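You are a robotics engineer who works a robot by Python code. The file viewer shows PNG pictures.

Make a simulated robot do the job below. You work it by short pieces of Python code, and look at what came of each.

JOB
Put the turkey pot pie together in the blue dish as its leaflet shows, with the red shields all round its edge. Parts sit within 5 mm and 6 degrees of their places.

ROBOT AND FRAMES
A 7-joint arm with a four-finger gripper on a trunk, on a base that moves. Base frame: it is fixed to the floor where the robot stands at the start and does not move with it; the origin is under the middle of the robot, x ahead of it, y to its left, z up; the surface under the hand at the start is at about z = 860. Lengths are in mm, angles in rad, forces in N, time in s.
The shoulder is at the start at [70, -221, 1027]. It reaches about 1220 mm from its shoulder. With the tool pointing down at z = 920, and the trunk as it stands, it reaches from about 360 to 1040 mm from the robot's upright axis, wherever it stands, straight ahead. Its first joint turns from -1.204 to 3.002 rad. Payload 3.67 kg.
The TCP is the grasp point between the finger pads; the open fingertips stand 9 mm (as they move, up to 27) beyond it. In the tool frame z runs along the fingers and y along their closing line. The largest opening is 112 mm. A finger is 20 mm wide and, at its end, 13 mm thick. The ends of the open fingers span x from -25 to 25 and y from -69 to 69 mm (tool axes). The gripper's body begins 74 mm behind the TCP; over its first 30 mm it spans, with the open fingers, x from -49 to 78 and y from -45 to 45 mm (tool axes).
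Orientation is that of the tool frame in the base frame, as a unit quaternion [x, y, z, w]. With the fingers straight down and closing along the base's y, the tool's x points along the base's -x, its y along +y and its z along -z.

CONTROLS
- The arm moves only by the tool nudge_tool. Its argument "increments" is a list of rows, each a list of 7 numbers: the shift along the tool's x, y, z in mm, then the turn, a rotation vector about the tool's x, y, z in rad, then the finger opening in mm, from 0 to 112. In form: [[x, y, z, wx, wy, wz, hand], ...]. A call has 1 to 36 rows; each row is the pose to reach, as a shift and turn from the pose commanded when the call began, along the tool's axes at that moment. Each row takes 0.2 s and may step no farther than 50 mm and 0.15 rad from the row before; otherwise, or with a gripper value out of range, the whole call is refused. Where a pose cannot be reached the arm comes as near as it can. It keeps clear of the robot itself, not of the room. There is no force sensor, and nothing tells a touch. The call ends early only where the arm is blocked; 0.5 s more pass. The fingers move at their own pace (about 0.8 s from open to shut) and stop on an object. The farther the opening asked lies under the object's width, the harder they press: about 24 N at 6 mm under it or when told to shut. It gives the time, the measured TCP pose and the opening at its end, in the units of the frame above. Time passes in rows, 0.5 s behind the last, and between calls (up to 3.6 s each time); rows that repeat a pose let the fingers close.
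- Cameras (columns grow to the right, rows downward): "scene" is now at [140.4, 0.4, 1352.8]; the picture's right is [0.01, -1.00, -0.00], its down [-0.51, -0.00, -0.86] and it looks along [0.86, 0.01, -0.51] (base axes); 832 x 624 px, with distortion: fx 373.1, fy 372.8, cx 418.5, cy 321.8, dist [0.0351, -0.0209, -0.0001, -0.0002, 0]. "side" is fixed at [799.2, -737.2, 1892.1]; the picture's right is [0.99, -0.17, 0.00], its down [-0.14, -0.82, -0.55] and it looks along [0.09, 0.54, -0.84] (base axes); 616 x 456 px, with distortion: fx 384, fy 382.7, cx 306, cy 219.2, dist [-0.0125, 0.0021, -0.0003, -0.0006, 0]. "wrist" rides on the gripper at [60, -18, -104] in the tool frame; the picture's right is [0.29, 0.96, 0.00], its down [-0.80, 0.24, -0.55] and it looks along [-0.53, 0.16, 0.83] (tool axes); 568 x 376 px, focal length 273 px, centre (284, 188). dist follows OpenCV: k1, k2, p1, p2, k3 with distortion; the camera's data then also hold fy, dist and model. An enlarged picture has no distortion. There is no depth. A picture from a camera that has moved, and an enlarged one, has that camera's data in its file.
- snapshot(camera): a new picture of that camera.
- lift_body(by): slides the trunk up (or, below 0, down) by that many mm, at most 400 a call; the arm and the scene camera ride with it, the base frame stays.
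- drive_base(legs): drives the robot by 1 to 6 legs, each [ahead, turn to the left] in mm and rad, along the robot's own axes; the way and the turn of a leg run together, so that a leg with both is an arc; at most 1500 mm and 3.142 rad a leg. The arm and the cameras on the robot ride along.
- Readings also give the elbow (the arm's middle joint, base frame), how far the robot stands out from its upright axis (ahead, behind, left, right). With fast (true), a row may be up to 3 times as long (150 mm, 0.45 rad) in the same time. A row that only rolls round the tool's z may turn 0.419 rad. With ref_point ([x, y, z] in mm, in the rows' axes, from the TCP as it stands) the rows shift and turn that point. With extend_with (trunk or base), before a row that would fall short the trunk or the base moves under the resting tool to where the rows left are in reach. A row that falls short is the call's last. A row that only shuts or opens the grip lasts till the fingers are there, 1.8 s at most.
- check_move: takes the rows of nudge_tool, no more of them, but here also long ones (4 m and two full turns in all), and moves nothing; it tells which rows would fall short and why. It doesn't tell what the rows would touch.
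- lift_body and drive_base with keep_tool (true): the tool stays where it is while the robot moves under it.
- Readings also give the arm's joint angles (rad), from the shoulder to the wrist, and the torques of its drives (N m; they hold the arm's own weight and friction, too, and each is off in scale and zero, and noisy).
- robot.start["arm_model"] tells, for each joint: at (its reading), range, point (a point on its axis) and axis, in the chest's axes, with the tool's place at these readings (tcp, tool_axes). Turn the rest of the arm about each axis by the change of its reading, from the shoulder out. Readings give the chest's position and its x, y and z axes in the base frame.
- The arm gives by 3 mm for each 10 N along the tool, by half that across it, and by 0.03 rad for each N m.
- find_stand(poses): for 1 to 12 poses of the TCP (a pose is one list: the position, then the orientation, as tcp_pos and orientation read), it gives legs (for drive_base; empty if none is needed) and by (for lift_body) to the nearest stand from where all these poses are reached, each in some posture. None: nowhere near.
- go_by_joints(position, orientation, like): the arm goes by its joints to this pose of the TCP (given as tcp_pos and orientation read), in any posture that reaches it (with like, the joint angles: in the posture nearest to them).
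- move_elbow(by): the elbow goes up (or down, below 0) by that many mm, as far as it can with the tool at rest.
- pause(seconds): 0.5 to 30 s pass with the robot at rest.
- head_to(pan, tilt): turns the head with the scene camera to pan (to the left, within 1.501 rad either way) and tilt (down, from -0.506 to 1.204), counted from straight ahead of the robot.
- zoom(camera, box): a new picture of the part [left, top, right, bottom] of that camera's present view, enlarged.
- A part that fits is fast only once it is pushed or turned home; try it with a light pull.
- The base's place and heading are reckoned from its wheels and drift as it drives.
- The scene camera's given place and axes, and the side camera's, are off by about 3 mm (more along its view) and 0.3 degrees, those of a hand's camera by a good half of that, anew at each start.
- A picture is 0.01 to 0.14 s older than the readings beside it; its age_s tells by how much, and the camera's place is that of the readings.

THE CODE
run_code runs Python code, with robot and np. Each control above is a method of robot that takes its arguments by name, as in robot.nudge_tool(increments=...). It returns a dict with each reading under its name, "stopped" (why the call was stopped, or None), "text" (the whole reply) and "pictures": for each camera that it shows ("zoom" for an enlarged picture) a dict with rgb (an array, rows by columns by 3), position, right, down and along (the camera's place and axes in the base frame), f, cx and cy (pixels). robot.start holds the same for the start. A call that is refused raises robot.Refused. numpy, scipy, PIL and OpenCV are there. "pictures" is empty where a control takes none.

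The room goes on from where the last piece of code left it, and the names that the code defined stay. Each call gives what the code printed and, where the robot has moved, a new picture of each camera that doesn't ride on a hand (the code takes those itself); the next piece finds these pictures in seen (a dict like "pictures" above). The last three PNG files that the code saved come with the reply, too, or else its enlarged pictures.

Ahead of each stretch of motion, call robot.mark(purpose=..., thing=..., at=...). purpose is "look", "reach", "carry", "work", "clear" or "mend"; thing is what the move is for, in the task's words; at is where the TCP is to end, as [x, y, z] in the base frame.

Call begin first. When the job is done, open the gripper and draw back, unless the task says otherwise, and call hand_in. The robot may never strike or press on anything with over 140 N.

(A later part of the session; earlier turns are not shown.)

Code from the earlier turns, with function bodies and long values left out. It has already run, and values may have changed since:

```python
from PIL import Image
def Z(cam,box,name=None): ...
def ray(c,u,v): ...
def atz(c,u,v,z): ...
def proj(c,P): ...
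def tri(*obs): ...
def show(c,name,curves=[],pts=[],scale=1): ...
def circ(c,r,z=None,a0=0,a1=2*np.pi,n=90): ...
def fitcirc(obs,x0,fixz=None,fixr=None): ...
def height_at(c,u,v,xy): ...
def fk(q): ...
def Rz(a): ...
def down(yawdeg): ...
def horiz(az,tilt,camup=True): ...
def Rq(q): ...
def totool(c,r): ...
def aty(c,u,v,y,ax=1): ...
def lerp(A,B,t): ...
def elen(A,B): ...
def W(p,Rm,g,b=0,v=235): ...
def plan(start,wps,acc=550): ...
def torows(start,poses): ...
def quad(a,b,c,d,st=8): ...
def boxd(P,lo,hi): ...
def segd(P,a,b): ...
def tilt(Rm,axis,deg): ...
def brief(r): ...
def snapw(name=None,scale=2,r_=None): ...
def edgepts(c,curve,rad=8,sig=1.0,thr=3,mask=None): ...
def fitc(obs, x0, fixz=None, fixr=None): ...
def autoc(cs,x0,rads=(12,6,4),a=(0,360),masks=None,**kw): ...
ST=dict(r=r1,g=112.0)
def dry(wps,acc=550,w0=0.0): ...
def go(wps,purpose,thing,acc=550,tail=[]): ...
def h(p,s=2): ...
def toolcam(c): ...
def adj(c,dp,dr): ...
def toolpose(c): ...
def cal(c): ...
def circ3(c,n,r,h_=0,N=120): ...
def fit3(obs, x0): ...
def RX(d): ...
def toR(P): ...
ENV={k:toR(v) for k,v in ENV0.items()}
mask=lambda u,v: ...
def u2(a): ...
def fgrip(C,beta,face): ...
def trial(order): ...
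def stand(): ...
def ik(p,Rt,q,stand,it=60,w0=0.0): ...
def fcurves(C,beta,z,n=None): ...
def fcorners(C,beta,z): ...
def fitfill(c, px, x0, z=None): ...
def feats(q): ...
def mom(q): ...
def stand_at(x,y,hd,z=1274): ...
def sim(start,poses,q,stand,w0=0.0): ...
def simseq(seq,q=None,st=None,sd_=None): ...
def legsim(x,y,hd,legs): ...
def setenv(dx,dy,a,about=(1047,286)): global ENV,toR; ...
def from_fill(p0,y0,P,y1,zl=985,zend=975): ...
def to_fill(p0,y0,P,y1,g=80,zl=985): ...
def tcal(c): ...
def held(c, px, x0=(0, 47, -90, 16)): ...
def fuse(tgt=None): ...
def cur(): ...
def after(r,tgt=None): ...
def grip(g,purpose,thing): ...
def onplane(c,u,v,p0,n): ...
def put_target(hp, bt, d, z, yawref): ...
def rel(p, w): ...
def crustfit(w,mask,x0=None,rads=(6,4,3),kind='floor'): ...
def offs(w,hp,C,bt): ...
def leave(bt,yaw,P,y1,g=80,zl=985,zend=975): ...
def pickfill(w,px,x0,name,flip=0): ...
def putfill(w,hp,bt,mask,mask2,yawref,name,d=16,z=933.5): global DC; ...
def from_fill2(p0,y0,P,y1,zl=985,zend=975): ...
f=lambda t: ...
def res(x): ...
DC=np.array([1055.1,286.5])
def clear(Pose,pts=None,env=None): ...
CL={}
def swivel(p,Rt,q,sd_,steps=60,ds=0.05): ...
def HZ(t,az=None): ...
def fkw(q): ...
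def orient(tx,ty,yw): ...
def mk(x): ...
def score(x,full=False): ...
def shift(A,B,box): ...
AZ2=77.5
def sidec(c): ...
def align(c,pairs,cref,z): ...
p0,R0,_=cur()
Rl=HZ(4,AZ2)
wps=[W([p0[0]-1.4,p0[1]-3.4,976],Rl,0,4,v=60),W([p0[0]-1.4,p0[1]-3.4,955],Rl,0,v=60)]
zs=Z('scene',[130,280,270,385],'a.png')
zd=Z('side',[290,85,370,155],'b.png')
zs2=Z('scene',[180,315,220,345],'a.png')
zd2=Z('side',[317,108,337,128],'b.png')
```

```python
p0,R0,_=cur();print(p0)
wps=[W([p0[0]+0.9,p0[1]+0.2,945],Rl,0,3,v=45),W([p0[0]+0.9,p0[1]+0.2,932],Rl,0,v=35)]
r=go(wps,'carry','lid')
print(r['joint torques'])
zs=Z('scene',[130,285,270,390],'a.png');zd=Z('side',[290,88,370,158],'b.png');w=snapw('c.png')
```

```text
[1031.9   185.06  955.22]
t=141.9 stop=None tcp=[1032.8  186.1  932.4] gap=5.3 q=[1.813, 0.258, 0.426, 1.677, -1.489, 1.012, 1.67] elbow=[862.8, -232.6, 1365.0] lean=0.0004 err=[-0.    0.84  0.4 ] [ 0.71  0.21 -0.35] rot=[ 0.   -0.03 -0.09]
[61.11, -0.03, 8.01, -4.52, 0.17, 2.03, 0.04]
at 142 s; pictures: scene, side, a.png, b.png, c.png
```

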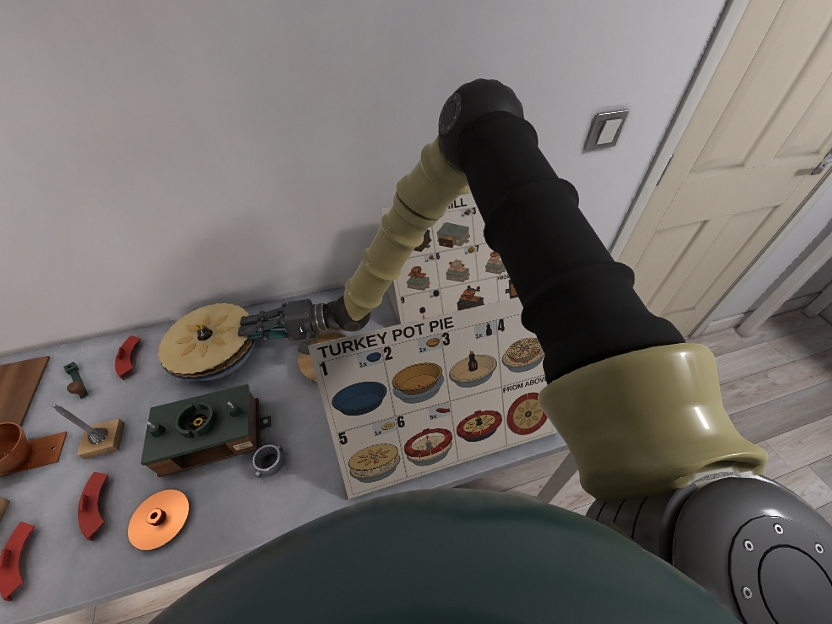

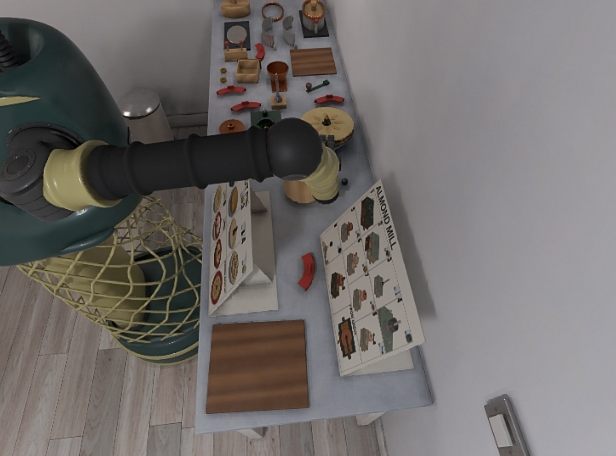

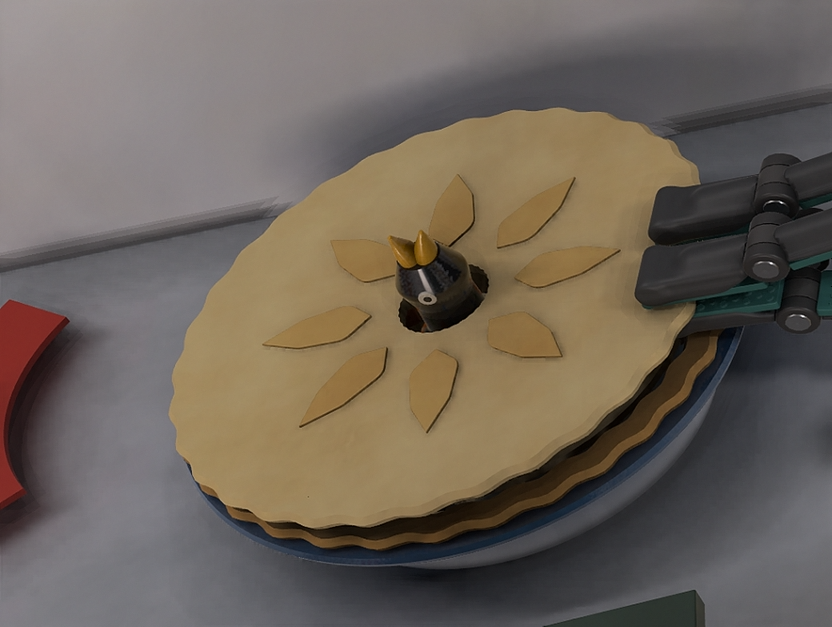

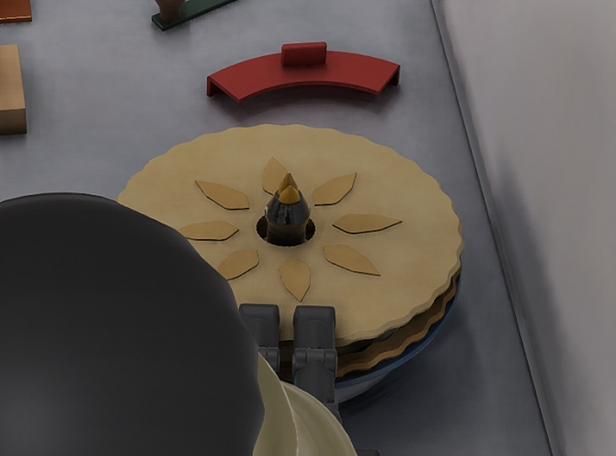

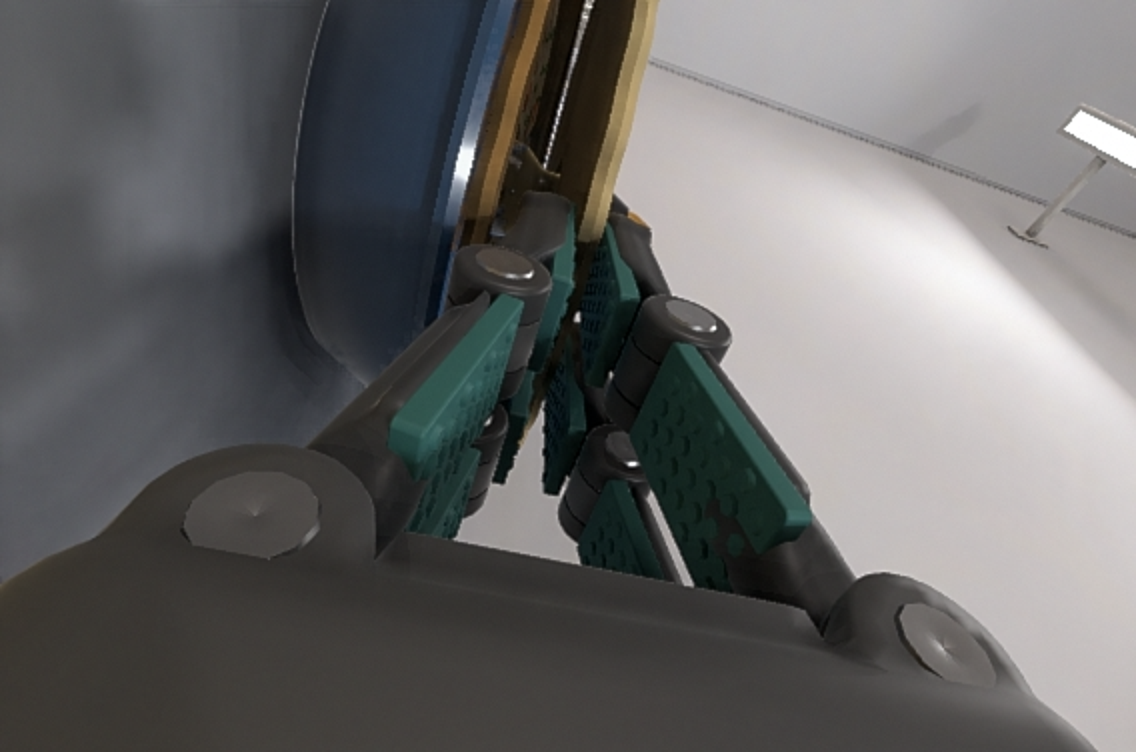

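```python
p0,R0,_=cur();print(p0)
uA=np.array([*u2(AZ2)[:2],0.]);Rl=HZ(4,AZ2)
def corner(p,Rm,g):return p+Rm@np.array([0,-(g/2+13.5),26])
c0=corner(p0,Rl,5.3);print(c0,np.linalg.norm(c0[:2]-DC[:2]))
K=[(5,8.6,0,0),(7,12,0.5,0),(11,16,2,0),(16,20,4.5,0),(22,24,9,0),(28,28,15,0),(33,28,22,-1),(36,28,29,-4),(38,28,38,-4),(41,28,52,2)]
rel_ps=[];gprev=0
for t,g,b,dz in K:
    Rm=HZ(t,AZ2);p=c0-uA*b+[0,0,dz]-Rm@np.array([0,-(g/2+13.5),26]);rel_ps.append((p,Rm,g))
q=np.array(ST['r']['joint angles'])
for P in rel_ps:
    q,e,pts=ik(P[0],P[1],q,stand(),it=14);print(P[0].round(1),q.round(2),round(e,1),clear(P,pts),pts[3].round(),mom(q),CL['wall'])
qrel=q.copy()
fa=pts[5]-pts[4];print(np.degrees(np.arctan2(fa[1],fa[0])),np.degrees(np.arcsin(-fa[2]/np.linalg.norm(fa))))
# postures over E
for z in (1000,903):
    qq,e,pts=ik([897,-261,z],down(74),np.array([1.9,0.3,0.4,2.0,-1.0,-0.6,0.0]),stand());print(z,qq.round(2),e,pts[3].round(),mom(qq),clear((np.array([897,-261,z]),down(74),30),pts))
    for i,q_,pts in swivel([897,-261,z],down(74),qq,stand())[::6]:print('  ',i,q_.round(2),pts[3].round(),mom(q_),clear((np.array([897,-261,z]),down(74),30),pts))
```

```text
[1033.04  185.61  932.02]
[1038.41  209.83  914.09] 78.46329092559773
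[1033.1  186.1  934.1] [ 1.83  0.25  0.42  1.68 -1.48  1.    1.68] 0.0 (34, 'table', 'prox') [ 859. -235. 1370.] (np.float64(52.9), np.float64(4.3)) (118, 'body')
[1033.2  186.5  936.6] [ 1.85  0.25  0.41  1.69 -1.48  0.97  1.69] 0.0 (38, 'table', 'prox') [ 857. -232. 1381.] (np.float64(52.8), np.float64(4.0)) (117, 'body')
[1033.3  187.   940.2] [ 1.89  0.23  0.4   1.71 -1.47  0.91  1.7 ] 0.0 (46, 'table', 'prox') [ 854. -224. 1401.] (np.float64(52.7), np.float64(3.4)) (117, 'body')
[1033.4  187.4  943.9] [ 1.93  0.21  0.37  1.73 -1.46  0.84  1.73] 0.0 (53, 'table', 'fing') [ 849. -212. 1424.] (np.float64(52.5), np.float64(2.6)) (116, 'body')
[1033.3  186.8  947.5] [ 1.99  0.17  0.35  1.75 -1.46  0.76  1.78] 0.0 (53, 'table', 'fing') [ 842. -196. 1451.] (np.float64(52.3), np.float64(1.3)) (116, 'body')
[1033.   185.4  950.6] [ 2.04  0.13  0.32  1.77 -1.47  0.68  1.85] 0.0 (53, 'table', 'fing') [ 833. -176. 1476.] (np.float64(52.0), np.float64(-0.1)) (115, 'body')
[1032.2  181.7  950.3] [ 2.07  0.09  0.3   1.77 -1.5   0.62  1.91] 0.0 (52, 'table', 'fing') [ 826. -159. 1494.] (np.float64(51.8), np.float64(-1.4)) (114, 'body')
[1031.1  176.8  947.6] [ 2.09  0.07  0.28  1.78 -1.52  0.6   1.95] 0.0 (49, 'table', 'fing') [ 821. -149. 1502.] (np.float64(51.6), np.float64(-2.1)) (115, 'body')
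[1029.4  169.3  947.8] [ 2.11  0.06  0.27  1.78 -1.54  0.58  1.98] 0.0 (49, 'table', 'fing') [ 818. -145. 1510.] (np.float64(51.4), np.float64(-2.2)) (116, 'body')
[1026.8  157.5  953.9] [ 2.14  0.05  0.24  1.8  -1.59  0.56  2.04] 0.0 (55, 'table', 'fing') [ 809. -137. 1525.] (np.float64(50.9), np.float64(-2.5)) (117, 'body')
41.08883095851941 65.99904631379033
1000 [ 2.5   0.72  0.16  2.11 -1.18 -0.73 -0.49] 3.826799085708266e-05 [ 642. -476. 1569.] (np.float64(35.9), np.float64(24.6)) (66, 'alm', 'fing')
   -60 [ 2.39 -0.14 -0.42  2.11  0.87 -0.51 -2.24] [ 725.  -70. 1629.] (np.float64(42.2), np.float64(2.6)) (66, 'alm', 'fing')
   -54 [ 2.43 -0.05 -0.35  2.11  0.66 -0.44 -2.07] [ 718. -117. 1644.] (np.float64(41.6), np.float64(5.1)) (66, 'alm', 'fing')
   -48 [ 2.45  0.03 -0.3   2.11  0.45 -0.39 -1.88] [ 711. -155. 1653.] (np.float64(41.1), np.float64(7.2)) (66, 'alm', 'fing')
   -42 [ 2.47  0.1  -0.25  2.11  0.24 -0.36 -1.69] [ 705. -189. 1657.] (np.float64(40.6), np.float64(9.0)) (66, 'alm', 'fing')
   -36 [ 2.48  0.16 -0.21  2.11  0.02 -0.36 -1.5 ] [ 700. -220. 1659.] (np.float64(40.2), np.float64(10.7)) (66, 'alm', 'fing')
   -30 [ 2.5   0.22 -0.17  2.11 -0.19 -0.36 -1.3 ] [ 694. -252. 1658.] (np.float64(39.7), np.float64(12.4)) (66, 'alm', 'fing')
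   -24 [ 2.51  0.29 -0.13  2.11 -0.41 -0.38 -1.11] [ 687. -285. 1654.] (np.float64(39.2), np.float64(14.2)) (66, 'alm', 'fing')
   -18 [ 2.52  0.37 -0.08  2.11 -0.62 -0.43 -0.93] [ 679. -322. 1646.] (np.float64(38.6), np.float64(16.2)) (66, 'alm', 'fing')
   -12 [ 2.52  0.46 -0.02  2.11 -0.83 -0.49 -0.75] [ 669. -366. 1632.] (np.float64(37.9), np.float64(18.7)) (66, 'alm', 'fing')
   -6 [ 2.52  0.58  0.05  2.11 -1.02 -0.6  -0.6 ] [ 657. -419. 1608.] (np.float64(37.0), np.float64(21.5)) (66, 'alm', 'fing')
   1 [ 2.5   0.75  0.18  2.11 -1.2  -0.76 -0.47] [ 640. -485. 1561.] (np.float64(35.7), np.float64(25.1)) (66, 'alm', 'fing')
   7 [ 2.44  0.9   0.32  2.11 -1.33 -0.91 -0.41] [ 625. -537. 1508.] (np.float64(34.7), np.float64(27.9)) (66, 'alm', 'fing')
   13 [ 2.34  1.03  0.49  2.11 -1.42 -1.06 -0.37] [ 612. -575. 1450.] (np.float64(33.8), np.float64(29.9)) (66, 'alm', 'fing')
   19 [ 2.2   1.12  0.69  2.11 -1.49 -1.19 -0.36] [ 602. -599. 1397.] (np.float64(33.2), np.float64(31.2)) (66, 'alm', 'fing')
   25 [ 2.04  1.19  0.91  2.11 -1.54 -1.29 -0.35] [ 596. -612. 1354.] (np.float64(32.7), np.float64(31.9)) (66, 'alm', 'fing')
   31 [ 1.86  1.23  1.12  2.11 -1.58 -1.37 -0.35] [ 591. -620. 1317.] (np.float64(32.4), np.float64(32.3)) (66, 'alm', 'fing')
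   37 [ 1.67  1.25  1.34  2.11 -1.61 -1.44 -0.35] [ 587. -623. 1286.] (np.float64(32.2), np.float64(32.5)) (66, 'alm', 'fing')
   43 [ 1.48  1.26  1.56  2.11 -1.65 -1.5  -0.36] [ 584. -625. 1256.] (np.float64(32.0), np.float64(32.6)) (66, 'alm', 'fing')
   49 [ 1.29  1.25  1.78  2.11 -1.68 -1.57 -0.36] [ 581. -624. 1227.] (np.float64(31.9), np.float64(32.5)) (62, 'leaf', 'fore')
   55 [ 1.1   1.23  2.    2.11 -1.71 -1.64 -0.37] [ 578. -621. 1196.] (np.float64(31.8), np.float64(32.3)) (52, 'leaf', 'fore')
903 [ 2.31  0.65  0.13  2.07 -1.29 -0.54 -0.39] 6.142007815553392e-05 [ 709. -440. 1530.] (np.float64(39.7), np.float64(22.9)) (0, 'E', 'fing')
   -60 [ 2.25  0.02 -0.3   2.07  0.83 -0.3  -2.23] [ 778. -145. 1576.] (np.float64(44.8), np.float64(6.9)) (0, 'E', 'fing')
   -54 [ 2.27  0.08 -0.26  2.07  0.62 -0.25 -2.04] [ 773. -175. 1582.] (np.float64(44.5), np.float64(8.6)) (0, 'E', 'fing')
   -48 [ 2.28  0.13 -0.22  2.07  0.4  -0.23 -1.84] [ 770. -199. 1585.] (np.float64(44.2), np.float64(9.9)) (0, 'E', 'fing')
   -42 [ 2.29  0.17 -0.2   2.07  0.18 -0.21 -1.64] [ 766. -220. 1586.] (np.float64(43.9), np.float64(11.0)) (0, 'E', 'fing')
   -36 [ 2.3   0.21 -0.17  2.07 -0.04 -0.21 -1.44] [ 763. -239. 1586.] (np.float64(43.6), np.float64(12.0)) (0, 'E', 'fing')
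   -30 [ 2.31  0.25 -0.15  2.07 -0.26 -0.22 -1.24] [ 759. -258. 1586.] (np.float64(43.3), np.float64(13.1)) (0, 'E', 'fing')
   -24 [ 2.31  0.29 -0.12  2.07 -0.47 -0.23 -1.04] [ 754. -280. 1584.] (np.float64(42.9), np.float64(14.3)) (0, 'E', 'fing')
   -18 [ 2.32  0.34 -0.08  2.07 -0.69 -0.27 -0.85] [ 748. -305. 1580.] (np.float64(42.5), np.float64(15.6)) (0, 'E', 'fing')
   -12 [ 2.32  0.41 -0.04  2.07 -0.91 -0.32 -0.67] [ 740. -339. 1573.] (np.float64(41.9), np.float64(17.4)) (0, 'E', 'fing')
   -6 [ 2.32  0.51  0.03  2.07 -1.11 -0.41 -0.51] [ 727. -384. 1558.] (np.float64(41.0), np.float64(19.9)) (0, 'E', 'fing')
   1 [ 2.31  0.67  0.15  2.07 -1.31 -0.57 -0.38] [ 705. -450. 1523.] (np.float64(39.5), np.float64(23.5)) (0, 'E', 'fing')
   7 [ 2.26  0.82  0.28  2.07 -1.44 -0.73 -0.33] [ 682. -507. 1478.] (np.float64(38.0), np.float64(26.5)) (0, 'E', 'fing')
   13 [ 2.18  0.96  0.45  2.07 -1.53 -0.89 -0.31] [ 659. -553. 1424.] (np.float64(36.5), np.float64(28.9)) (0, 'E', 'fing')
   19 [ 2.05  1.07  0.65  2.07 -1.61 -1.03 -0.31] [ 639. -583. 1373.] (np.float64(35.2), np.float64(30.5)) (0, 'E', 'fing')
   25 [ 1.89  1.15  0.86  2.07 -1.66 -1.14 -0.32] [ 623. -601. 1328.] (np.float64(34.3), np.float64(31.4)) (0, 'E', 'fing')
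   31 [ 1.72  1.19  1.07  2.07 -1.7  -1.23 -0.33] [ 610. -611. 1290.] (np.float64(33.6), np.float64(31.9)) (0, 'E', 'fing')
   37 [ 1.53  1.22  1.29  2.07 -1.74 -1.3  -0.34] [ 600. -616. 1257.] (np.float64(33.0), np.float64(32.2)) (0, 'E', 'fing')
   43 [ 1.35  1.23  1.51  2.07 -1.77 -1.37 -0.35] [ 591. -619. 1226.] (np.float64(32.5), np.float64(32.3)) (0, 'E', 'fing')
   49 [ 1.16  1.23  1.74  2.07 -1.8  -1.44 -0.37] [ 583. -619. 1196.] (np.float64(32.0), np.float64(32.3)) (0, 'E', 'fing')
   55 [ 0.97  1.21  1.96  2.07 -1.84 -1.51 -0.38] [ 575. -616. 1164.] (np.float64(31.6), np.float64(32.1)) (0, 'E', 'fing')
at 142 s; pictures: none, as the robot has not moved
```

```python
st=cur()
K=[(7,12,0.3,0),(11,15.5,1.5,0),(16,19,4,0),(22,23,8.5,0),(28,27,14.5,0),(33,27,21.5,-1),(36,27,29,-4),(38,27,38,-4),(41,27,52,2),(44,27,62,10)]
ps=[(st[0],st[1],8.6)]
for i,(t,g,b,dz) in enumerate(K):
    gp=g+(1.5 if i<5 else 0)
    Rm=HZ(t,AZ2);p=c0-uA*b+[0,0,dz]-Rm@np.array([0,-(gp/2+13.5),26]);ps.append((p,Rm,g))
robot.mark(purpose='clear',thing='lid',at=[round(float(x),1) for x in ps[-1][0]])
r=robot.nudge_tool(increments=torows(st,ps));ST['g']=ps[-1][2];after(r,ps[-1])
zs=Z('scene',[130,285,270,390],'a.png');zd=Z('side',[290,88,370,158],'b.png');w=snapw('c.png')
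```

```text
t=144.7 stop=None tcp=[1026.   147.9  960.1] gap=26.7 q=[2.176, 0.019, 0.213, 1.813, -1.628, 0.553, 2.112] elbow=[798.7, -122.1, 1541.1] lean=0.0005 err=[ 1.   -1.45 -1.48] [ 1.88 -0.83 -1.1 ] rot=[ 0.24  0.22 -0.12]
at 145 s; pictures: scene, side, a.png, b.png, c.png
```

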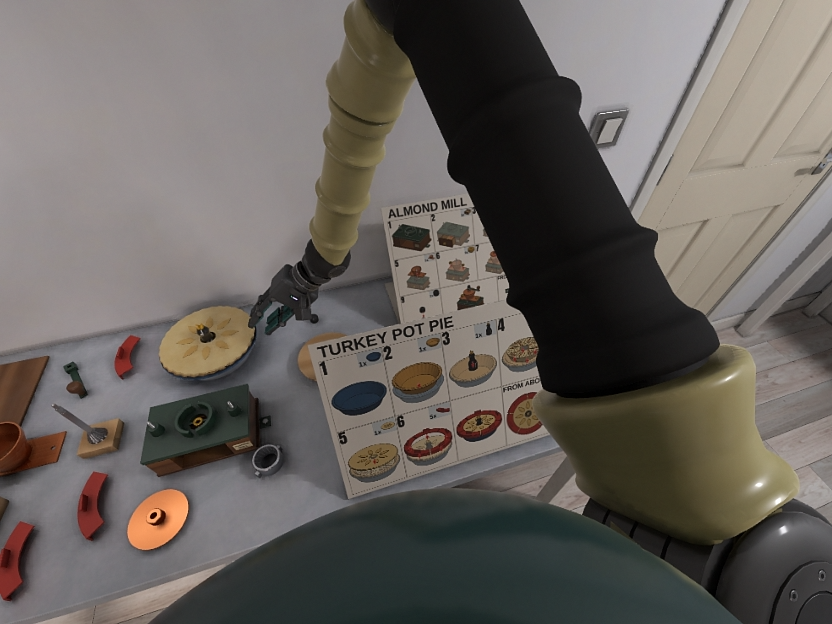

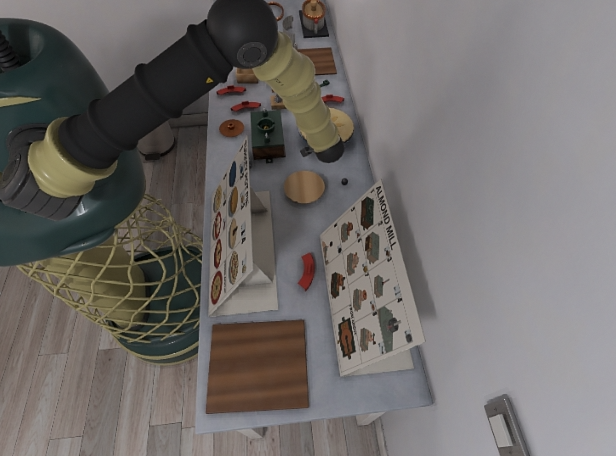

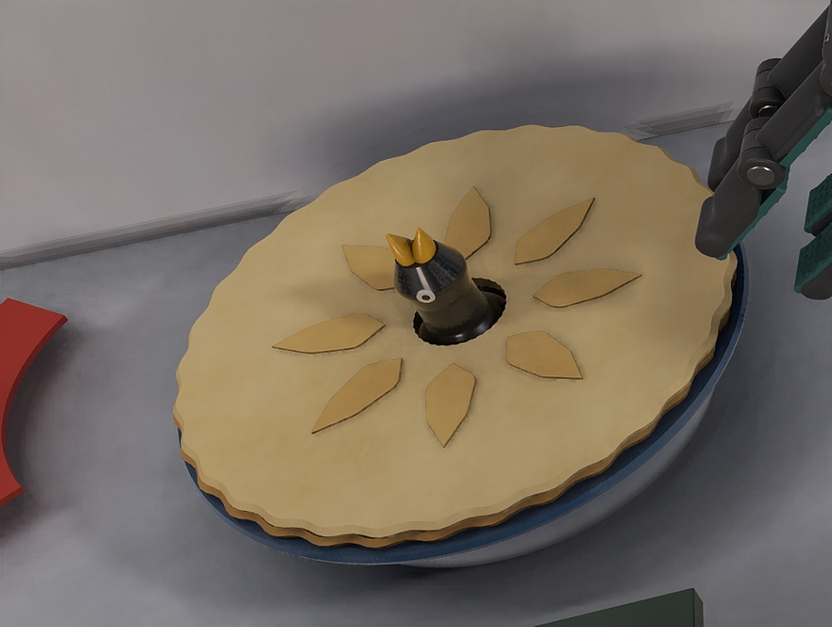

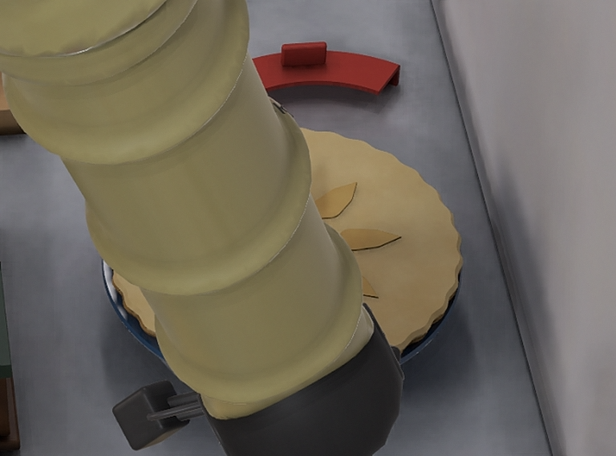

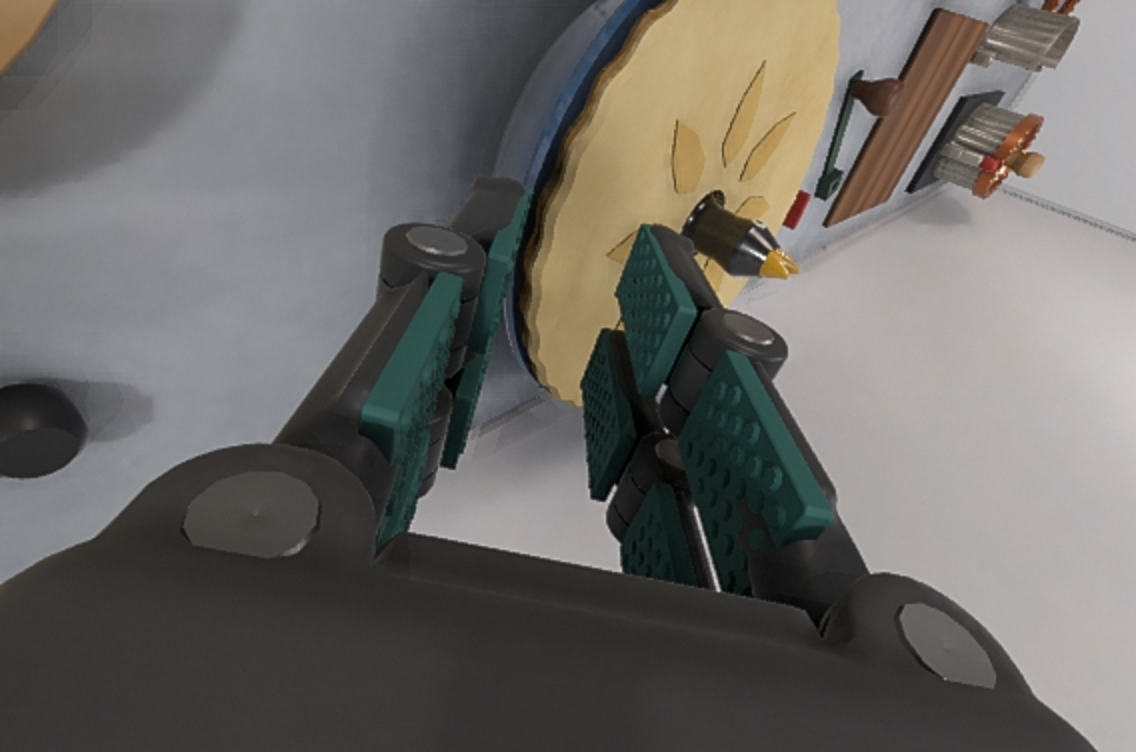

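```python
zsL=Z('scene',[150,295,265,385],'a.png')
zA=Z('scene',[155,340,215,385],'b.png')
zB=Z('scene',[205,300,265,385],'c.png')
```

```text
at 145 s; pictures: a.png, b.png, c.png
```

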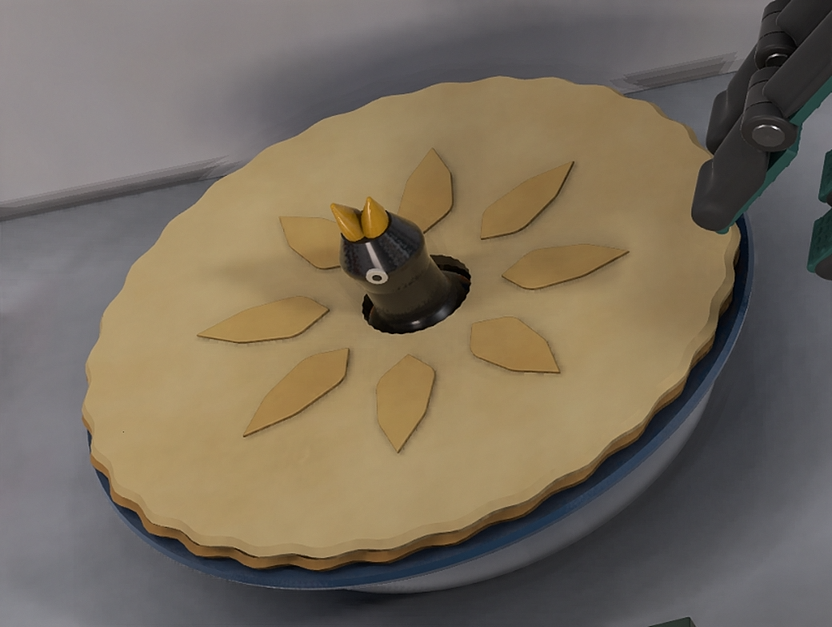

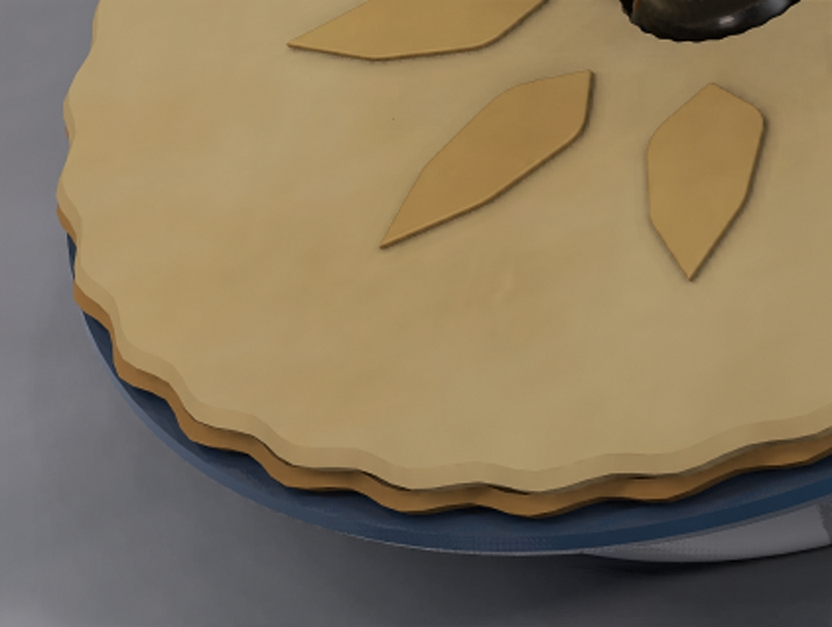

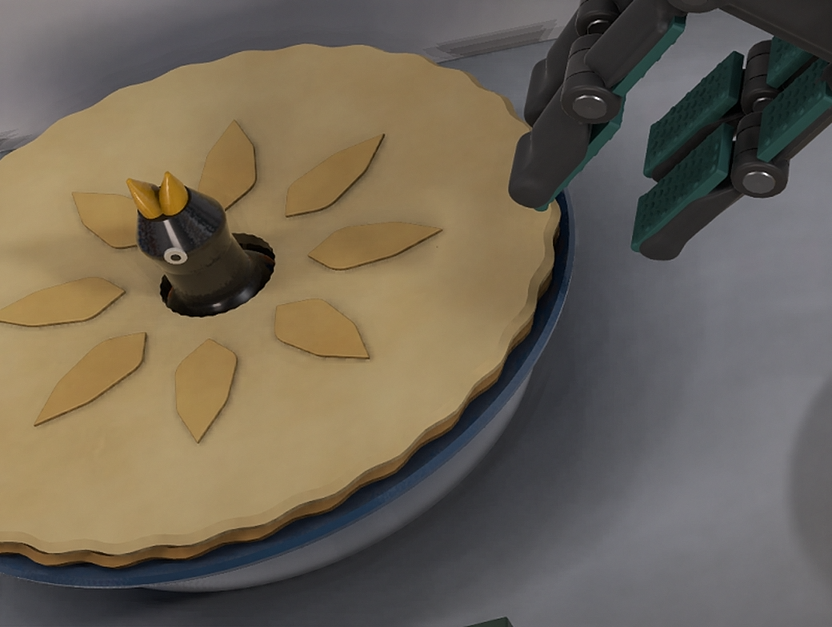

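```python
c=zsL
rgb=c['rgb'].astype(float)
# lid silhouette (far side) + dish silhouette (near side)
from scipy.ndimage import label,binary_fill_holes,binary_opening
import cv2
yel=(rgb[...,0]-rgb[...,2]>35)&(rgb[...,1]-rgb[...,2]>22)&(rgb[...,1]/np.maximum(rgb[...,0],1)>0.78)&(rgb[...,0]>95)
yel=binary_opening(yel,iterations=1);L,n=label(yel);k=np.argmax(np.bincount(L.ravel())[1:])+1;M=binary_fill_holes(L==k)
cn=max(cv2.findContours(M.astype(np.uint8),cv2.RETR_EXTERNAL,cv2.CHAIN_APPROX_NONE)[0],key=len)[:,0,:].astype(float)
im=c['rgb'].copy();im[cn[:,1].astype(int),cn[:,0].astype(int)]=[0,255,0];Image.fromarray(im).save('a.png')
cam=np.array(c['position'])
# leaves' tips -> centre and turn
tips=[(433,148),(574,161),(629,252),(560,373),(398,452),(244,436),(197,336),(279,216)]
for z in (918,920.5):
    P=np.array([atz(c,u,v,z) for u,v in tips]);cc=P.mean(0);print(z,cc,np.linalg.norm(P-cc,axis=1).round(1),(np.degrees(np.arctan2(*(P-cc)[:,1::-1].T))%45).round(1))
# beak
print('beak',atz(c,(332+369)/2,(204+197)/2,961),atz(c,(332+369)/2,(204+197)/2,963.5))
dish=[(97,470),(120,512),(160,549),(220,576),(300,589),(380,586),(470,565),(560,526),(640,468),(700,403),(740,328),(754,265),(750,222)]
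for z in (904,906.5):
    print(z,fitc([(c,np.array(dish,float))],[1055,287,z,101],fixz=z))
```

```text
918 [1054.48  280.    918.  ] [65.3 65.4 65.4 65.7 65.2 65.1 65.5 65.9] [39.3 39.4 38.9 39.2 39.4 39.3 39.4 39.1]
920.5 [1051.94  279.05  920.5 ] [65.  65.1 65.2 65.4 64.9 64.9 65.3 65.7] [39.3 39.4 38.9 39.2 39.4 39.3 39.4 39.1]
beak [1057.39  282.09  961.  ] [1054.66  281.07  963.5 ]
904 (array([1050.93,  280.13,  904.  ,  100.39]), 0.43, 13)
906.5 (array([1048.45,  279.21,  906.5 ,  100.02]), 0.42, 13)
at 145 s; pictures: a.png
```

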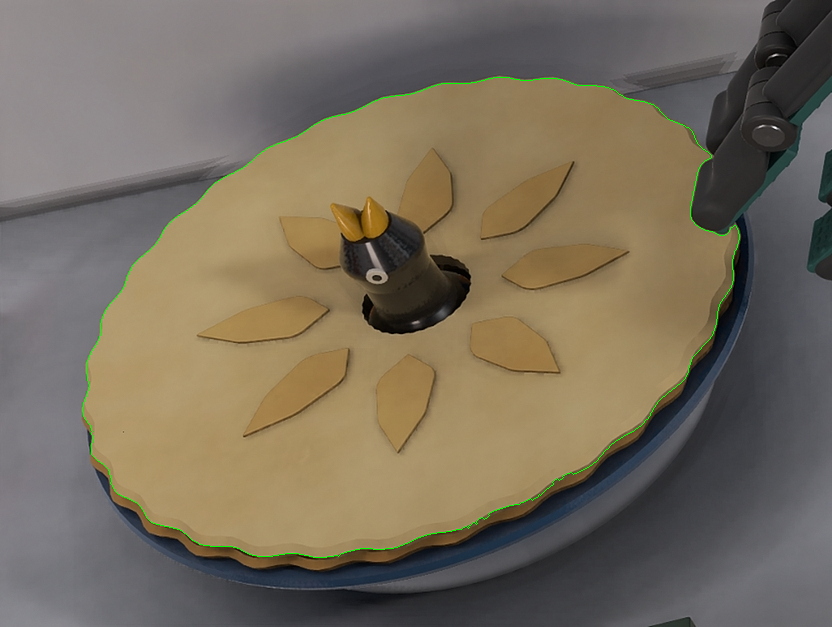

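```python
zE=Z('side',[280,248,336,296],'a.png')
z6=Z('scene',[395,385,560,480],'b.png')
zC=Z('scene',[100,328,155,385],'c.png')
```

```text
at 145 s; pictures: a.png, b.png, c.png
```

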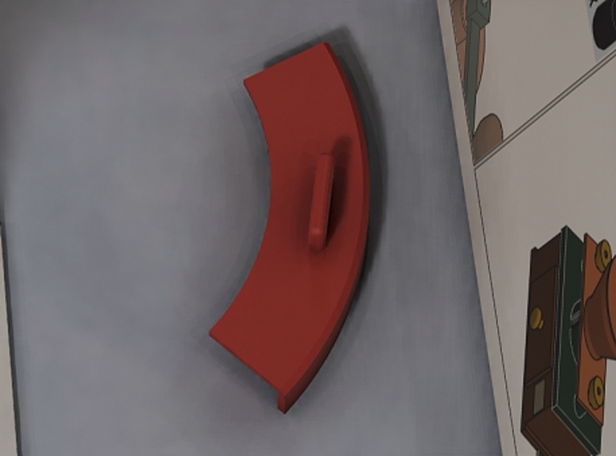

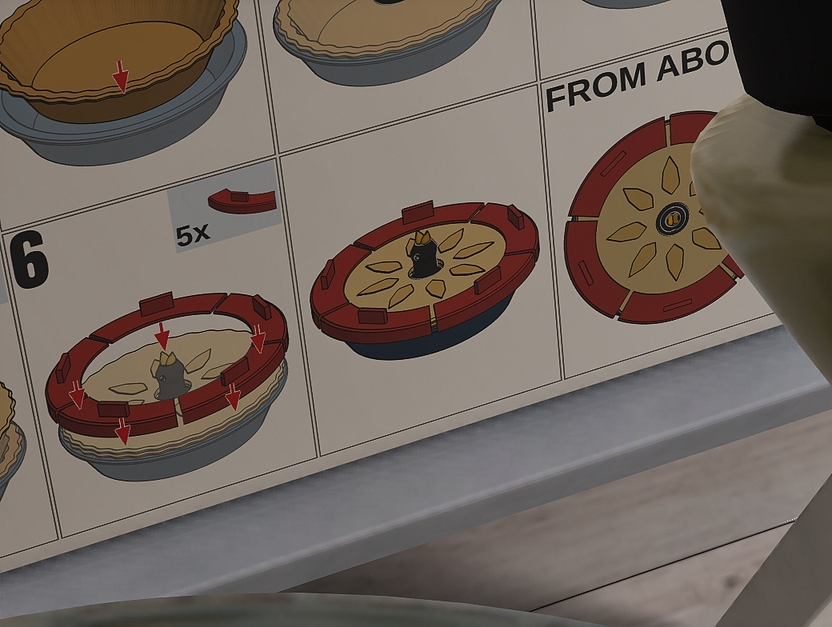

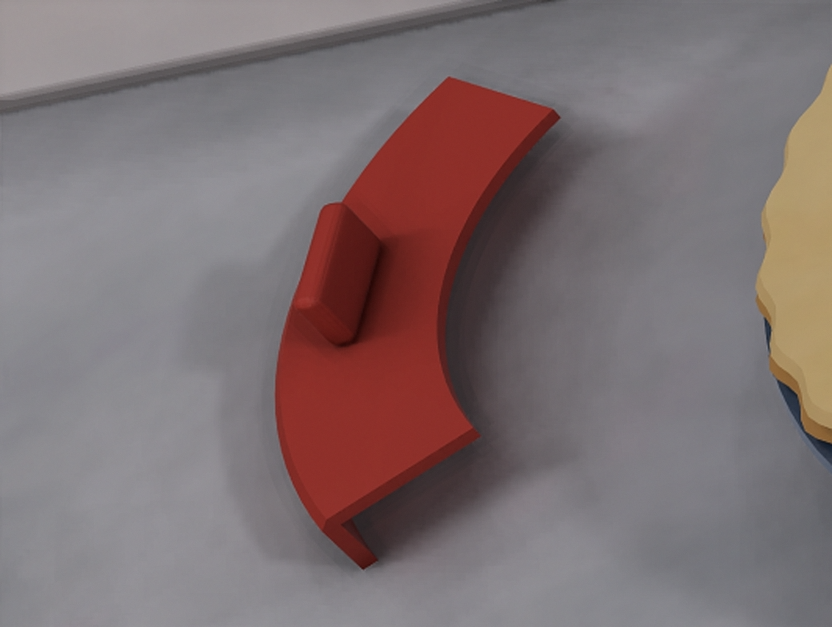

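```python
cE=sidec(zE)
for nm,(u,v,z) in dict(in1=(244,80,875),out1=(326,42,875),in2=(209,332,875),out2=(281,394,875),foot2=(284,413,860),tab1=(325,155,890),tab2=(316,234,890)).items():print(nm,atz(cE,u,v,z))
zCs=Z('side',[308,88,350,112],'a.png');cCs=sidec(zCs)
for nm,(u,v,z) in dict(out1=(449,77,875),in1=(555,109,875),in1b=(560,117,872),in2=(474,426,875),in2b=(481,435,872),out2=(326,517,875),foot=(363,569,860),footin=(377,560,860),tab1=(334,206,890),tab2=(306,301,890),tabbase=(356,338,875),tabbase1=(382,244,875)).items():print(nm,atz(zC,u,v,z))
# joint-space way to above E
qs=np.array(ST['r']['joint angles'])
pE=np.array([897,-261,965.])
qq,e,pts=ik(pE,down(74),np.array([2.4,0.5,0.0,2.1,-1.0,-0.5,-0.6]),stand());print(qq,pts[3])
c_,C_=stand()
def fkw(q):
    p,Rm,pts,_=fk(q);return C_@p+c_,C_@Rm,pts@C_.T+c_
for t in np.linspace(0,1,16):
    q=qs+(qq-qs)*t;p,Rm,pts=fkw(q);print(round(t,2),p.round(),Rm[:,2].round(2),clear((p,Rm,27),pts),CL['wall'],CL['alm'],CL['leaf'])
```

```text
in1 [ 882.8  -205.57  875.  ]
out1 [ 910.67 -196.69  875.  ]
in2 [ 858.16 -288.25  875.  ]
out2 [ 876.16 -311.73  875.  ]
foot2 [ 877.06 -311.67  860.  ]
tab1 [ 901.81 -243.21  890.  ]
tab2 [ 894.39 -268.87  890.  ]
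out1 [1170.82  465.41  875.  ]
in1 [1152.6   443.17  875.  ]
in1b [1153.03  443.72  872.  ]
in2 [1067.26  451.05  875.  ]
in2b [1067.21  451.3   872.  ]
out2 [1053.66  476.28  875.  ]
foot [1051.33  477.33  860.  ]
footin [1052.69  474.95  860.  ]
tab1 [1124.25  474.65  890.  ]
tab2 [1099.11  476.97  890.  ]
tabbase [1100.4   475.93  875.  ]
tabbase1 [1125.49  473.73  875.  ]
[ 2.46  0.52  0.02  2.1  -0.99 -0.49 -0.62] [ 686.31 -390.67 1599.48]
0.0 [1026.  149.  961.] [ 0.16  0.7  -0.69] (62, 'table', 'fing') (116, 'body') (113, 'fore') (148, 'fore')
0.07 [1039.  117.  963.] [ 0.22  0.66 -0.72] (61, 'table', 'fing') (110, 'body') (99, 'fore') (151, 'fore')
0.13 [1049.   84.  964.] [ 0.27  0.6  -0.75] (61, 'table', 'fing') (97, 'fing') (87, 'fore') (153, 'fore')
0.2 [1056.   51.  966.] [ 0.32  0.54 -0.78] (61, 'table', 'fing') (85, 'fing') (78, 'fore') (154, 'fore')
0.27 [1059.   17.  967.] [ 0.35  0.48 -0.81] (63, 'alm', 'body') (78, 'fing') (63, 'body') (154, 'fore')
0.33 [1059.  -17.  968.] [ 0.37  0.41 -0.83] (45, 'alm', 'body') (74, 'fing') (45, 'body') (153, 'fore')
0.4 [1056.  -49.  968.] [ 0.38  0.35 -0.86] (26, 'alm', 'body') (74, 'fing') (26, 'body') (151, 'fore')
0.47 [1049.  -81.  968.] [ 0.37  0.29 -0.88] (2, 'alm', 'prox') (78, 'fing') (2, 'prox') (148, 'fore')
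0.53 [1039. -111.  968.] [ 0.36  0.23 -0.9 ] (0, 'alm', 'knu') (86, 'fing') (0, 'knu') (144, 'fore')
0.6 [1026. -140.  967.] [ 0.33  0.18 -0.93] (0, 'alm', 'fing') (97, 'fing') (0, 'fing') (140, 'fore')
0.67 [1010. -167.  967.] [ 0.3   0.13 -0.95] (0, 'alm', 'fing') (112, 'fing') (0, 'fing') (135, 'fore')
0.73 [ 991. -191.  966.] [ 0.25  0.08 -0.96] (0, 'alm', 'fing') (130, 'fing') (0, 'fing') (129, 'fore')
0.8 [ 971. -212.  965.] [ 0.2   0.05 -0.98] (0, 'alm', 'fing') (151, 'fing') (0, 'fing') (122, 'fore')
0.87 [ 948. -231.  965.] [ 0.14  0.03 -0.99] (4, 'alm', 'fing') (170, 'prox') (4, 'fing') (115, 'fore')
0.93 [ 923. -248.  965.] [ 0.07  0.01 -1.  ] (26, 'alm', 'fing') (190, 'body') (26, 'fing') (107, 'body')
1.0 [ 897. -261.  965.] [ 0.  0. -1.] (48, 'E', 'fing') (208, 'fore') (50, 'fing') (91, 'fing')
at 145 s; pictures: a.png
```

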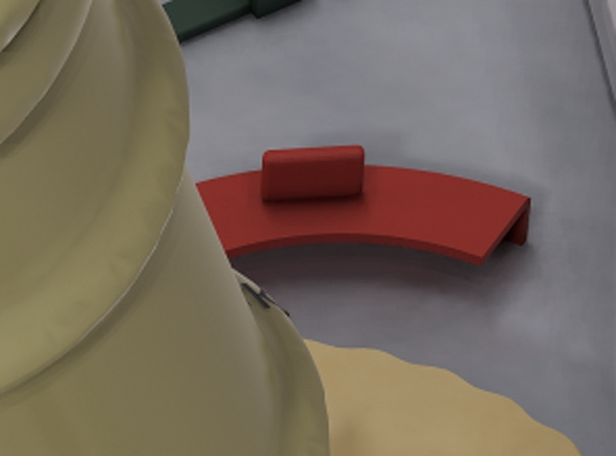

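```python
def cyl(c,r,z0,z1,n=48):
    out=[circ([c[0],c[1],z],r,n=n) for z in np.linspace(z0,z1,4)]+[circ([c[0],c[1],z1],rr,n=n) for rr in np.arange(8,r,12)]
    return np.concatenate(out)
ENV['pie']=np.r_[cyl(DC,101,880,917),cyl(DC,12,920,962,12)]
ENV['stand']=cyl((931.5,43),65,870,886.5)
ENV['ball']=cyl((1073,56),12,865,882,12)
def jpath(qa,qb,g=27,n=24,sd_=None):
    global c_,C_
    c_,C_=sd_ or stand();worst=(1e9,);zmin=1e9
    for t in np.linspace(0,1,n)[2:]:
        p,Rm,pts=fkw(qa+(qb-qa)*t);cl=clear((p,Rm,g),pts);zmin=min(zmin,p[2])
        if cl[0]<worst[0]:worst=cl+(round(t,2),)
    return worst,round(zmin)
for P,yw in [((897,-261,980),74),((890,-200,1000),60),((900,-120,1000),40),((910,-60,1000),30),((920,0,990),20)]:
    qq,e,pts=ik(P,down(yw),np.array([2.4,0.4,0.0,2.1,-1.0,-0.5,-0.4]),stand())
    for i,q_,pts in [x for x in swivel(P,down(yw),qq,stand()) if x[0] in(-50,-35,-20,-8,3)]:print(P,i,q_.round(2),pts[3].round(),jpath(qs,q_))
# plain rows
for via in [(950,20,990)]:
    simseq([('rows',[W(via,down(5),27,80),W((897,-261,965),down(74),27)])])
```

```text
(897, -261, 980) -50 [ 2.38 -0.06 -0.36  2.11  0.75 -0.42 -2.15] [ 733. -110. 1628.] ((0, 'alm', 'prox', np.float64(0.43)), 935)
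(897, -261, 980) -35 [ 2.44  0.12 -0.24  2.11  0.22 -0.33 -1.68] [ 718. -197. 1644.] ((0, 'alm', 'prox', np.float64(0.48)), 954)
(897, -261, 980) -20 [ 2.47  0.26 -0.15  2.11 -0.32 -0.34 -1.19] [ 704. -269. 1642.] ((0, 'alm', 'prox', np.float64(0.48)), 962)
(897, -261, 980) -8 [ 2.48  0.41 -0.06  2.11 -0.75 -0.42 -0.82] [ 689. -341. 1628.] ((0, 'alm', 'prox', np.float64(0.48)), 964)
(897, -261, 980) 3 [ 2.48  0.62  0.08  2.11 -1.1  -0.61 -0.54] [ 665. -433. 1587.] ((0, 'alm', 'prox', np.float64(0.48)), 965)
(890, -200, 1000) -50 [ 2.42 -0.2  -0.32  2.15  0.86 -0.48 -1.89] [ 708.  -38. 1637.] ((0, 'alm', 'fing', np.float64(0.52)), 938)
(890, -200, 1000) -35 [ 2.48  0.   -0.19  2.15  0.33 -0.35 -1.43] [ 702. -137. 1660.] ((0, 'alm', 'fing', np.float64(0.57)), 958)
(890, -200, 1000) -20 [ 2.5   0.15 -0.09  2.15 -0.2  -0.34 -0.94] [ 696. -213. 1662.] ((0, 'alm', 'fing', np.float64(0.61)), 963)
(890, -200, 1000) -8 [ 2.5   0.29 -0.    2.15 -0.63 -0.4  -0.56] [ 690. -282. 1652.] ((0, 'alm', 'fing', np.float64(0.65)), 964)
(890, -200, 1000) 3 [ 2.49  0.48  0.12  2.15 -1.   -0.55 -0.26] [ 680. -369. 1620.] ((0, 'alm', 'fing', np.float64(0.65)), 965)
(900, -120, 1000) -35 [ 2.47 -0.16 -0.12  2.13  0.52 -0.39 -1.1 ] [ 696.  -53. 1652.] ((15, 'alm', 'fing', np.float64(0.74)), 956)
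(900, -120, 1000) -20 [ 2.48  0.01 -0.01  2.13 -0.01 -0.35 -0.62] [ 702. -135. 1660.] ((29, 'alm', 'fing', np.float64(0.78)), 962)
(900, -120, 1000) -8 [ 2.47  0.14  0.08  2.13 -0.44 -0.38 -0.23] [ 706. -200. 1655.] ((38, 'alm', 'fing', np.float64(0.78)), 963)
(900, -120, 1000) 3 [ 2.45  0.3   0.18  2.13 -0.82 -0.48  0.1 ] [ 709. -276. 1635.] ((44, 'alm', 'fing', np.float64(0.83)), 963)
(910, -60, 1000) -35 [ 2.46 -0.28 -0.07  2.09  0.64 -0.45 -0.92] [ 684.   10. 1641.] ((33, 'ball', 'fing', np.float64(0.26)), 955)
(910, -60, 1000) -20 [ 2.47 -0.09  0.05  2.09  0.11 -0.38 -0.45] [ 701.  -80. 1655.] ((40, 'pie', 'fing', np.float64(0.09)), 962)
(910, -60, 1000) -8 [ 2.45  0.04  0.14  2.09 -0.32 -0.39 -0.06] [ 712. -145. 1652.] ((42, 'pie', 'fing', np.float64(0.09)), 963)
(910, -60, 1000) 3 [ 2.42  0.19  0.24  2.09 -0.71 -0.47  0.27] [ 723. -217. 1636.] ((42, 'pie', 'fing', np.float64(0.09)), 963)
(920, 0, 990) -20 [ 2.44 -0.2   0.1   2.03  0.22 -0.4  -0.28] [ 700.  -24. 1639.] ((36, 'pie', 'fing', np.float64(0.09)), 962)
(920, 0, 990) -8 [ 2.42 -0.06  0.19  2.03 -0.21 -0.4   0.11] [ 719.  -90. 1639.] ((37, 'pie', 'fing', np.float64(0.09)), 963)
(920, 0, 990) 3 [ 2.39  0.08  0.29  2.03 -0.6  -0.46  0.44] [ 736. -157. 1628.] ((37, 'pie', 'fing', np.float64(0.09)), 962)
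rows [ 2.41  0.11 -0.25  2.1  -2.86  0.31  1.41] n 17 err 0.0 (38, 'pie', 'fing', 0) mar 0.0 2 dq 0.16 [ 730. -193. 1633.] mom 9.5 9.5
at 145 s; pictures: none, as the robot has not moved
```

```python
res=[]
for P,yw in [((860,-200,1040),60),((870,-170,1030),60),((880,-170,1040),74),((860,-230,1060),74),((880,-150,1020),60),((885,-140,1000),55)]:
    qq,e,pts=ik(P,down(yw),np.array([2.45,0.4,0.1,2.1,-1.0,-0.5,-0.3]),stand())
    for i,q_,pts in [x for x in swivel(P,down(yw),qq,stand(),steps=16) if x[0] in(-12,-4,4,12)]:print(P,yw,i,q_.round(2),pts[3].round(),jpath(qs,q_),clear((np.array(P),down(yw),27),pts))
```

```text
(860, -200, 1040) 60 -12 [ 2.61  0.26 -0.04  2.23 -0.54 -0.42 -0.64] [ 648. -271. 1688.] ((7, 'alm', 'fing', np.float64(0.65)), 968) (46, 'leaf', 'body')
(860, -200, 1040) 60 -4 [ 2.61  0.39  0.04  2.23 -0.81 -0.5  -0.4 ] [ 643. -331. 1671.] ((12, 'alm', 'fing', np.float64(0.65)), 969) (46, 'leaf', 'body')
(860, -200, 1040) 60 4 [ 2.6   0.56  0.14  2.23 -1.05 -0.64 -0.2 ] [ 636. -406. 1634.] ((14, 'alm', 'fing', np.float64(0.65)), 970) (46, 'leaf', 'body')
(860, -200, 1040) 60 12 [ 2.54  0.76  0.29  2.23 -1.24 -0.84 -0.07] [ 627. -485. 1572.] ((16, 'alm', 'fing', np.float64(0.65)), 969) (46, 'leaf', 'body')
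(870, -170, 1030) 60 -12 [ 2.57  0.22  0.01  2.21 -0.52 -0.4  -0.6 ] [ 666. -248. 1681.] ((21, 'alm', 'fing', np.float64(0.7)), 967) (54, 'leaf', 'body')
(870, -170, 1030) 60 -4 [ 2.57  0.35  0.09  2.21 -0.79 -0.48 -0.36] [ 664. -306. 1665.] ((26, 'alm', 'fing', np.float64(0.7)), 967) (54, 'leaf', 'body')
(870, -170, 1030) 60 4 [ 2.54  0.51  0.19  2.21 -1.04 -0.62 -0.16] [ 661. -379. 1631.] ((29, 'alm', 'fing', np.float64(0.7)), 967) (54, 'leaf', 'body')
(870, -170, 1030) 60 12 [ 2.48  0.7   0.35  2.21 -1.23 -0.81 -0.02] [ 656. -458. 1572.] ((33, 'alm', 'fing', np.float64(0.7)), 966) (54, 'leaf', 'body')
(880, -170, 1040) 74 -12 [ 2.58  0.26  0.04  2.18 -0.58 -0.45 -0.79] [ 662. -267. 1679.] ((17, 'alm', 'fing', np.float64(0.65)), 968) (67, 'leaf', 'body')
(880, -170, 1040) 74 -4 [ 2.57  0.4   0.13  2.18 -0.85 -0.55 -0.56] [ 659. -331. 1658.] ((22, 'alm', 'fing', np.float64(0.65)), 969) (67, 'leaf', 'body')
(880, -170, 1040) 74 4 [ 2.53  0.57  0.25  2.18 -1.08 -0.71 -0.38] [ 657. -408. 1616.] ((26, 'alm', 'fing', np.float64(0.65)), 968) (67, 'leaf', 'body')
(880, -170, 1040) 74 12 [ 2.45  0.76  0.43  2.18 -1.25 -0.9  -0.26] [ 653. -482. 1549.] ((32, 'alm', 'fing', np.float64(0.7)), 966) (67, 'leaf', 'body')
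(860, -230, 1060) 74 -12 [ 2.67  0.34 -0.06  2.22 -0.61 -0.49 -0.87] [ 623. -312. 1692.] ((0, 'alm', 'fing', np.float64(0.57)), 971) (51, 'leaf', 'body')
(860, -230, 1060) 74 -4 [ 2.67  0.49  0.02  2.22 -0.87 -0.59 -0.65] [ 613. -380. 1667.] ((0, 'alm', 'fing', np.float64(0.57)), 972) (51, 'leaf', 'body')
(860, -230, 1060) 74 4 [ 2.65  0.67  0.14  2.22 -1.1  -0.76 -0.47] [ 603. -459. 1618.] ((0, 'alm', 'fing', np.float64(0.61)), 973) (51, 'leaf', 'body')
(860, -230, 1060) 74 12 [ 2.59  0.88  0.31  2.22 -1.26 -0.97 -0.36] [ 593. -532. 1544.] ((2, 'alm', 'fing', np.float64(0.61)), 972) (51, 'leaf', 'body')
(880, -150, 1020) 60 -12 [ 2.54  0.2   0.04  2.18 -0.5  -0.4  -0.58] [ 681. -232. 1672.] ((28, 'alm', 'fing', np.float64(0.7)), 966) (63, 'leaf', 'body')
(880, -150, 1020) 60 -4 [ 2.53  0.31  0.12  2.18 -0.78 -0.47 -0.33] [ 681. -288. 1657.] ((33, 'alm', 'fing', np.float64(0.7)), 966) (63, 'leaf', 'body')
(880, -150, 1020) 60 4 [ 2.5   0.47  0.23  2.18 -1.03 -0.61 -0.13] [ 680. -360. 1626.] ((37, 'alm', 'fing', np.float64(0.7)), 966) (63, 'leaf', 'body')
(880, -150, 1020) 60 12 [ 2.43  0.66  0.38  2.18 -1.23 -0.79  0.01] [ 677. -439. 1569.] ((42, 'alm', 'fing', np.float64(0.74)), 964) (63, 'leaf', 'body')
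(885, -140, 1000) 55 -12 [ 2.49  0.17  0.05  2.17 -0.48 -0.36 -0.49] [ 699. -215. 1659.] ((30, 'alm', 'fing', np.float64(0.74)), 963) (67, 'leaf', 'body')
(885, -140, 1000) 55 -4 [ 2.48  0.28  0.12  2.17 -0.76 -0.43 -0.25] [ 700. -267. 1647.] ((35, 'alm', 'fing', np.float64(0.74)), 964) (67, 'leaf', 'body')
(885, -140, 1000) 55 4 [ 2.45  0.42  0.22  2.17 -1.02 -0.55 -0.03] [ 699. -335. 1621.] ((39, 'alm', 'fing', np.float64(0.74)), 963) (67, 'leaf', 'body')
(885, -140, 1000) 55 12 [ 2.39  0.6   0.37  2.17 -1.23 -0.73  0.11] [ 697. -414. 1570.] ((43, 'alm', 'fing', np.float64(0.74)), 962) (67, 'leaf', 'body')
at 145 s; pictures: none, as the robot has not moved
```

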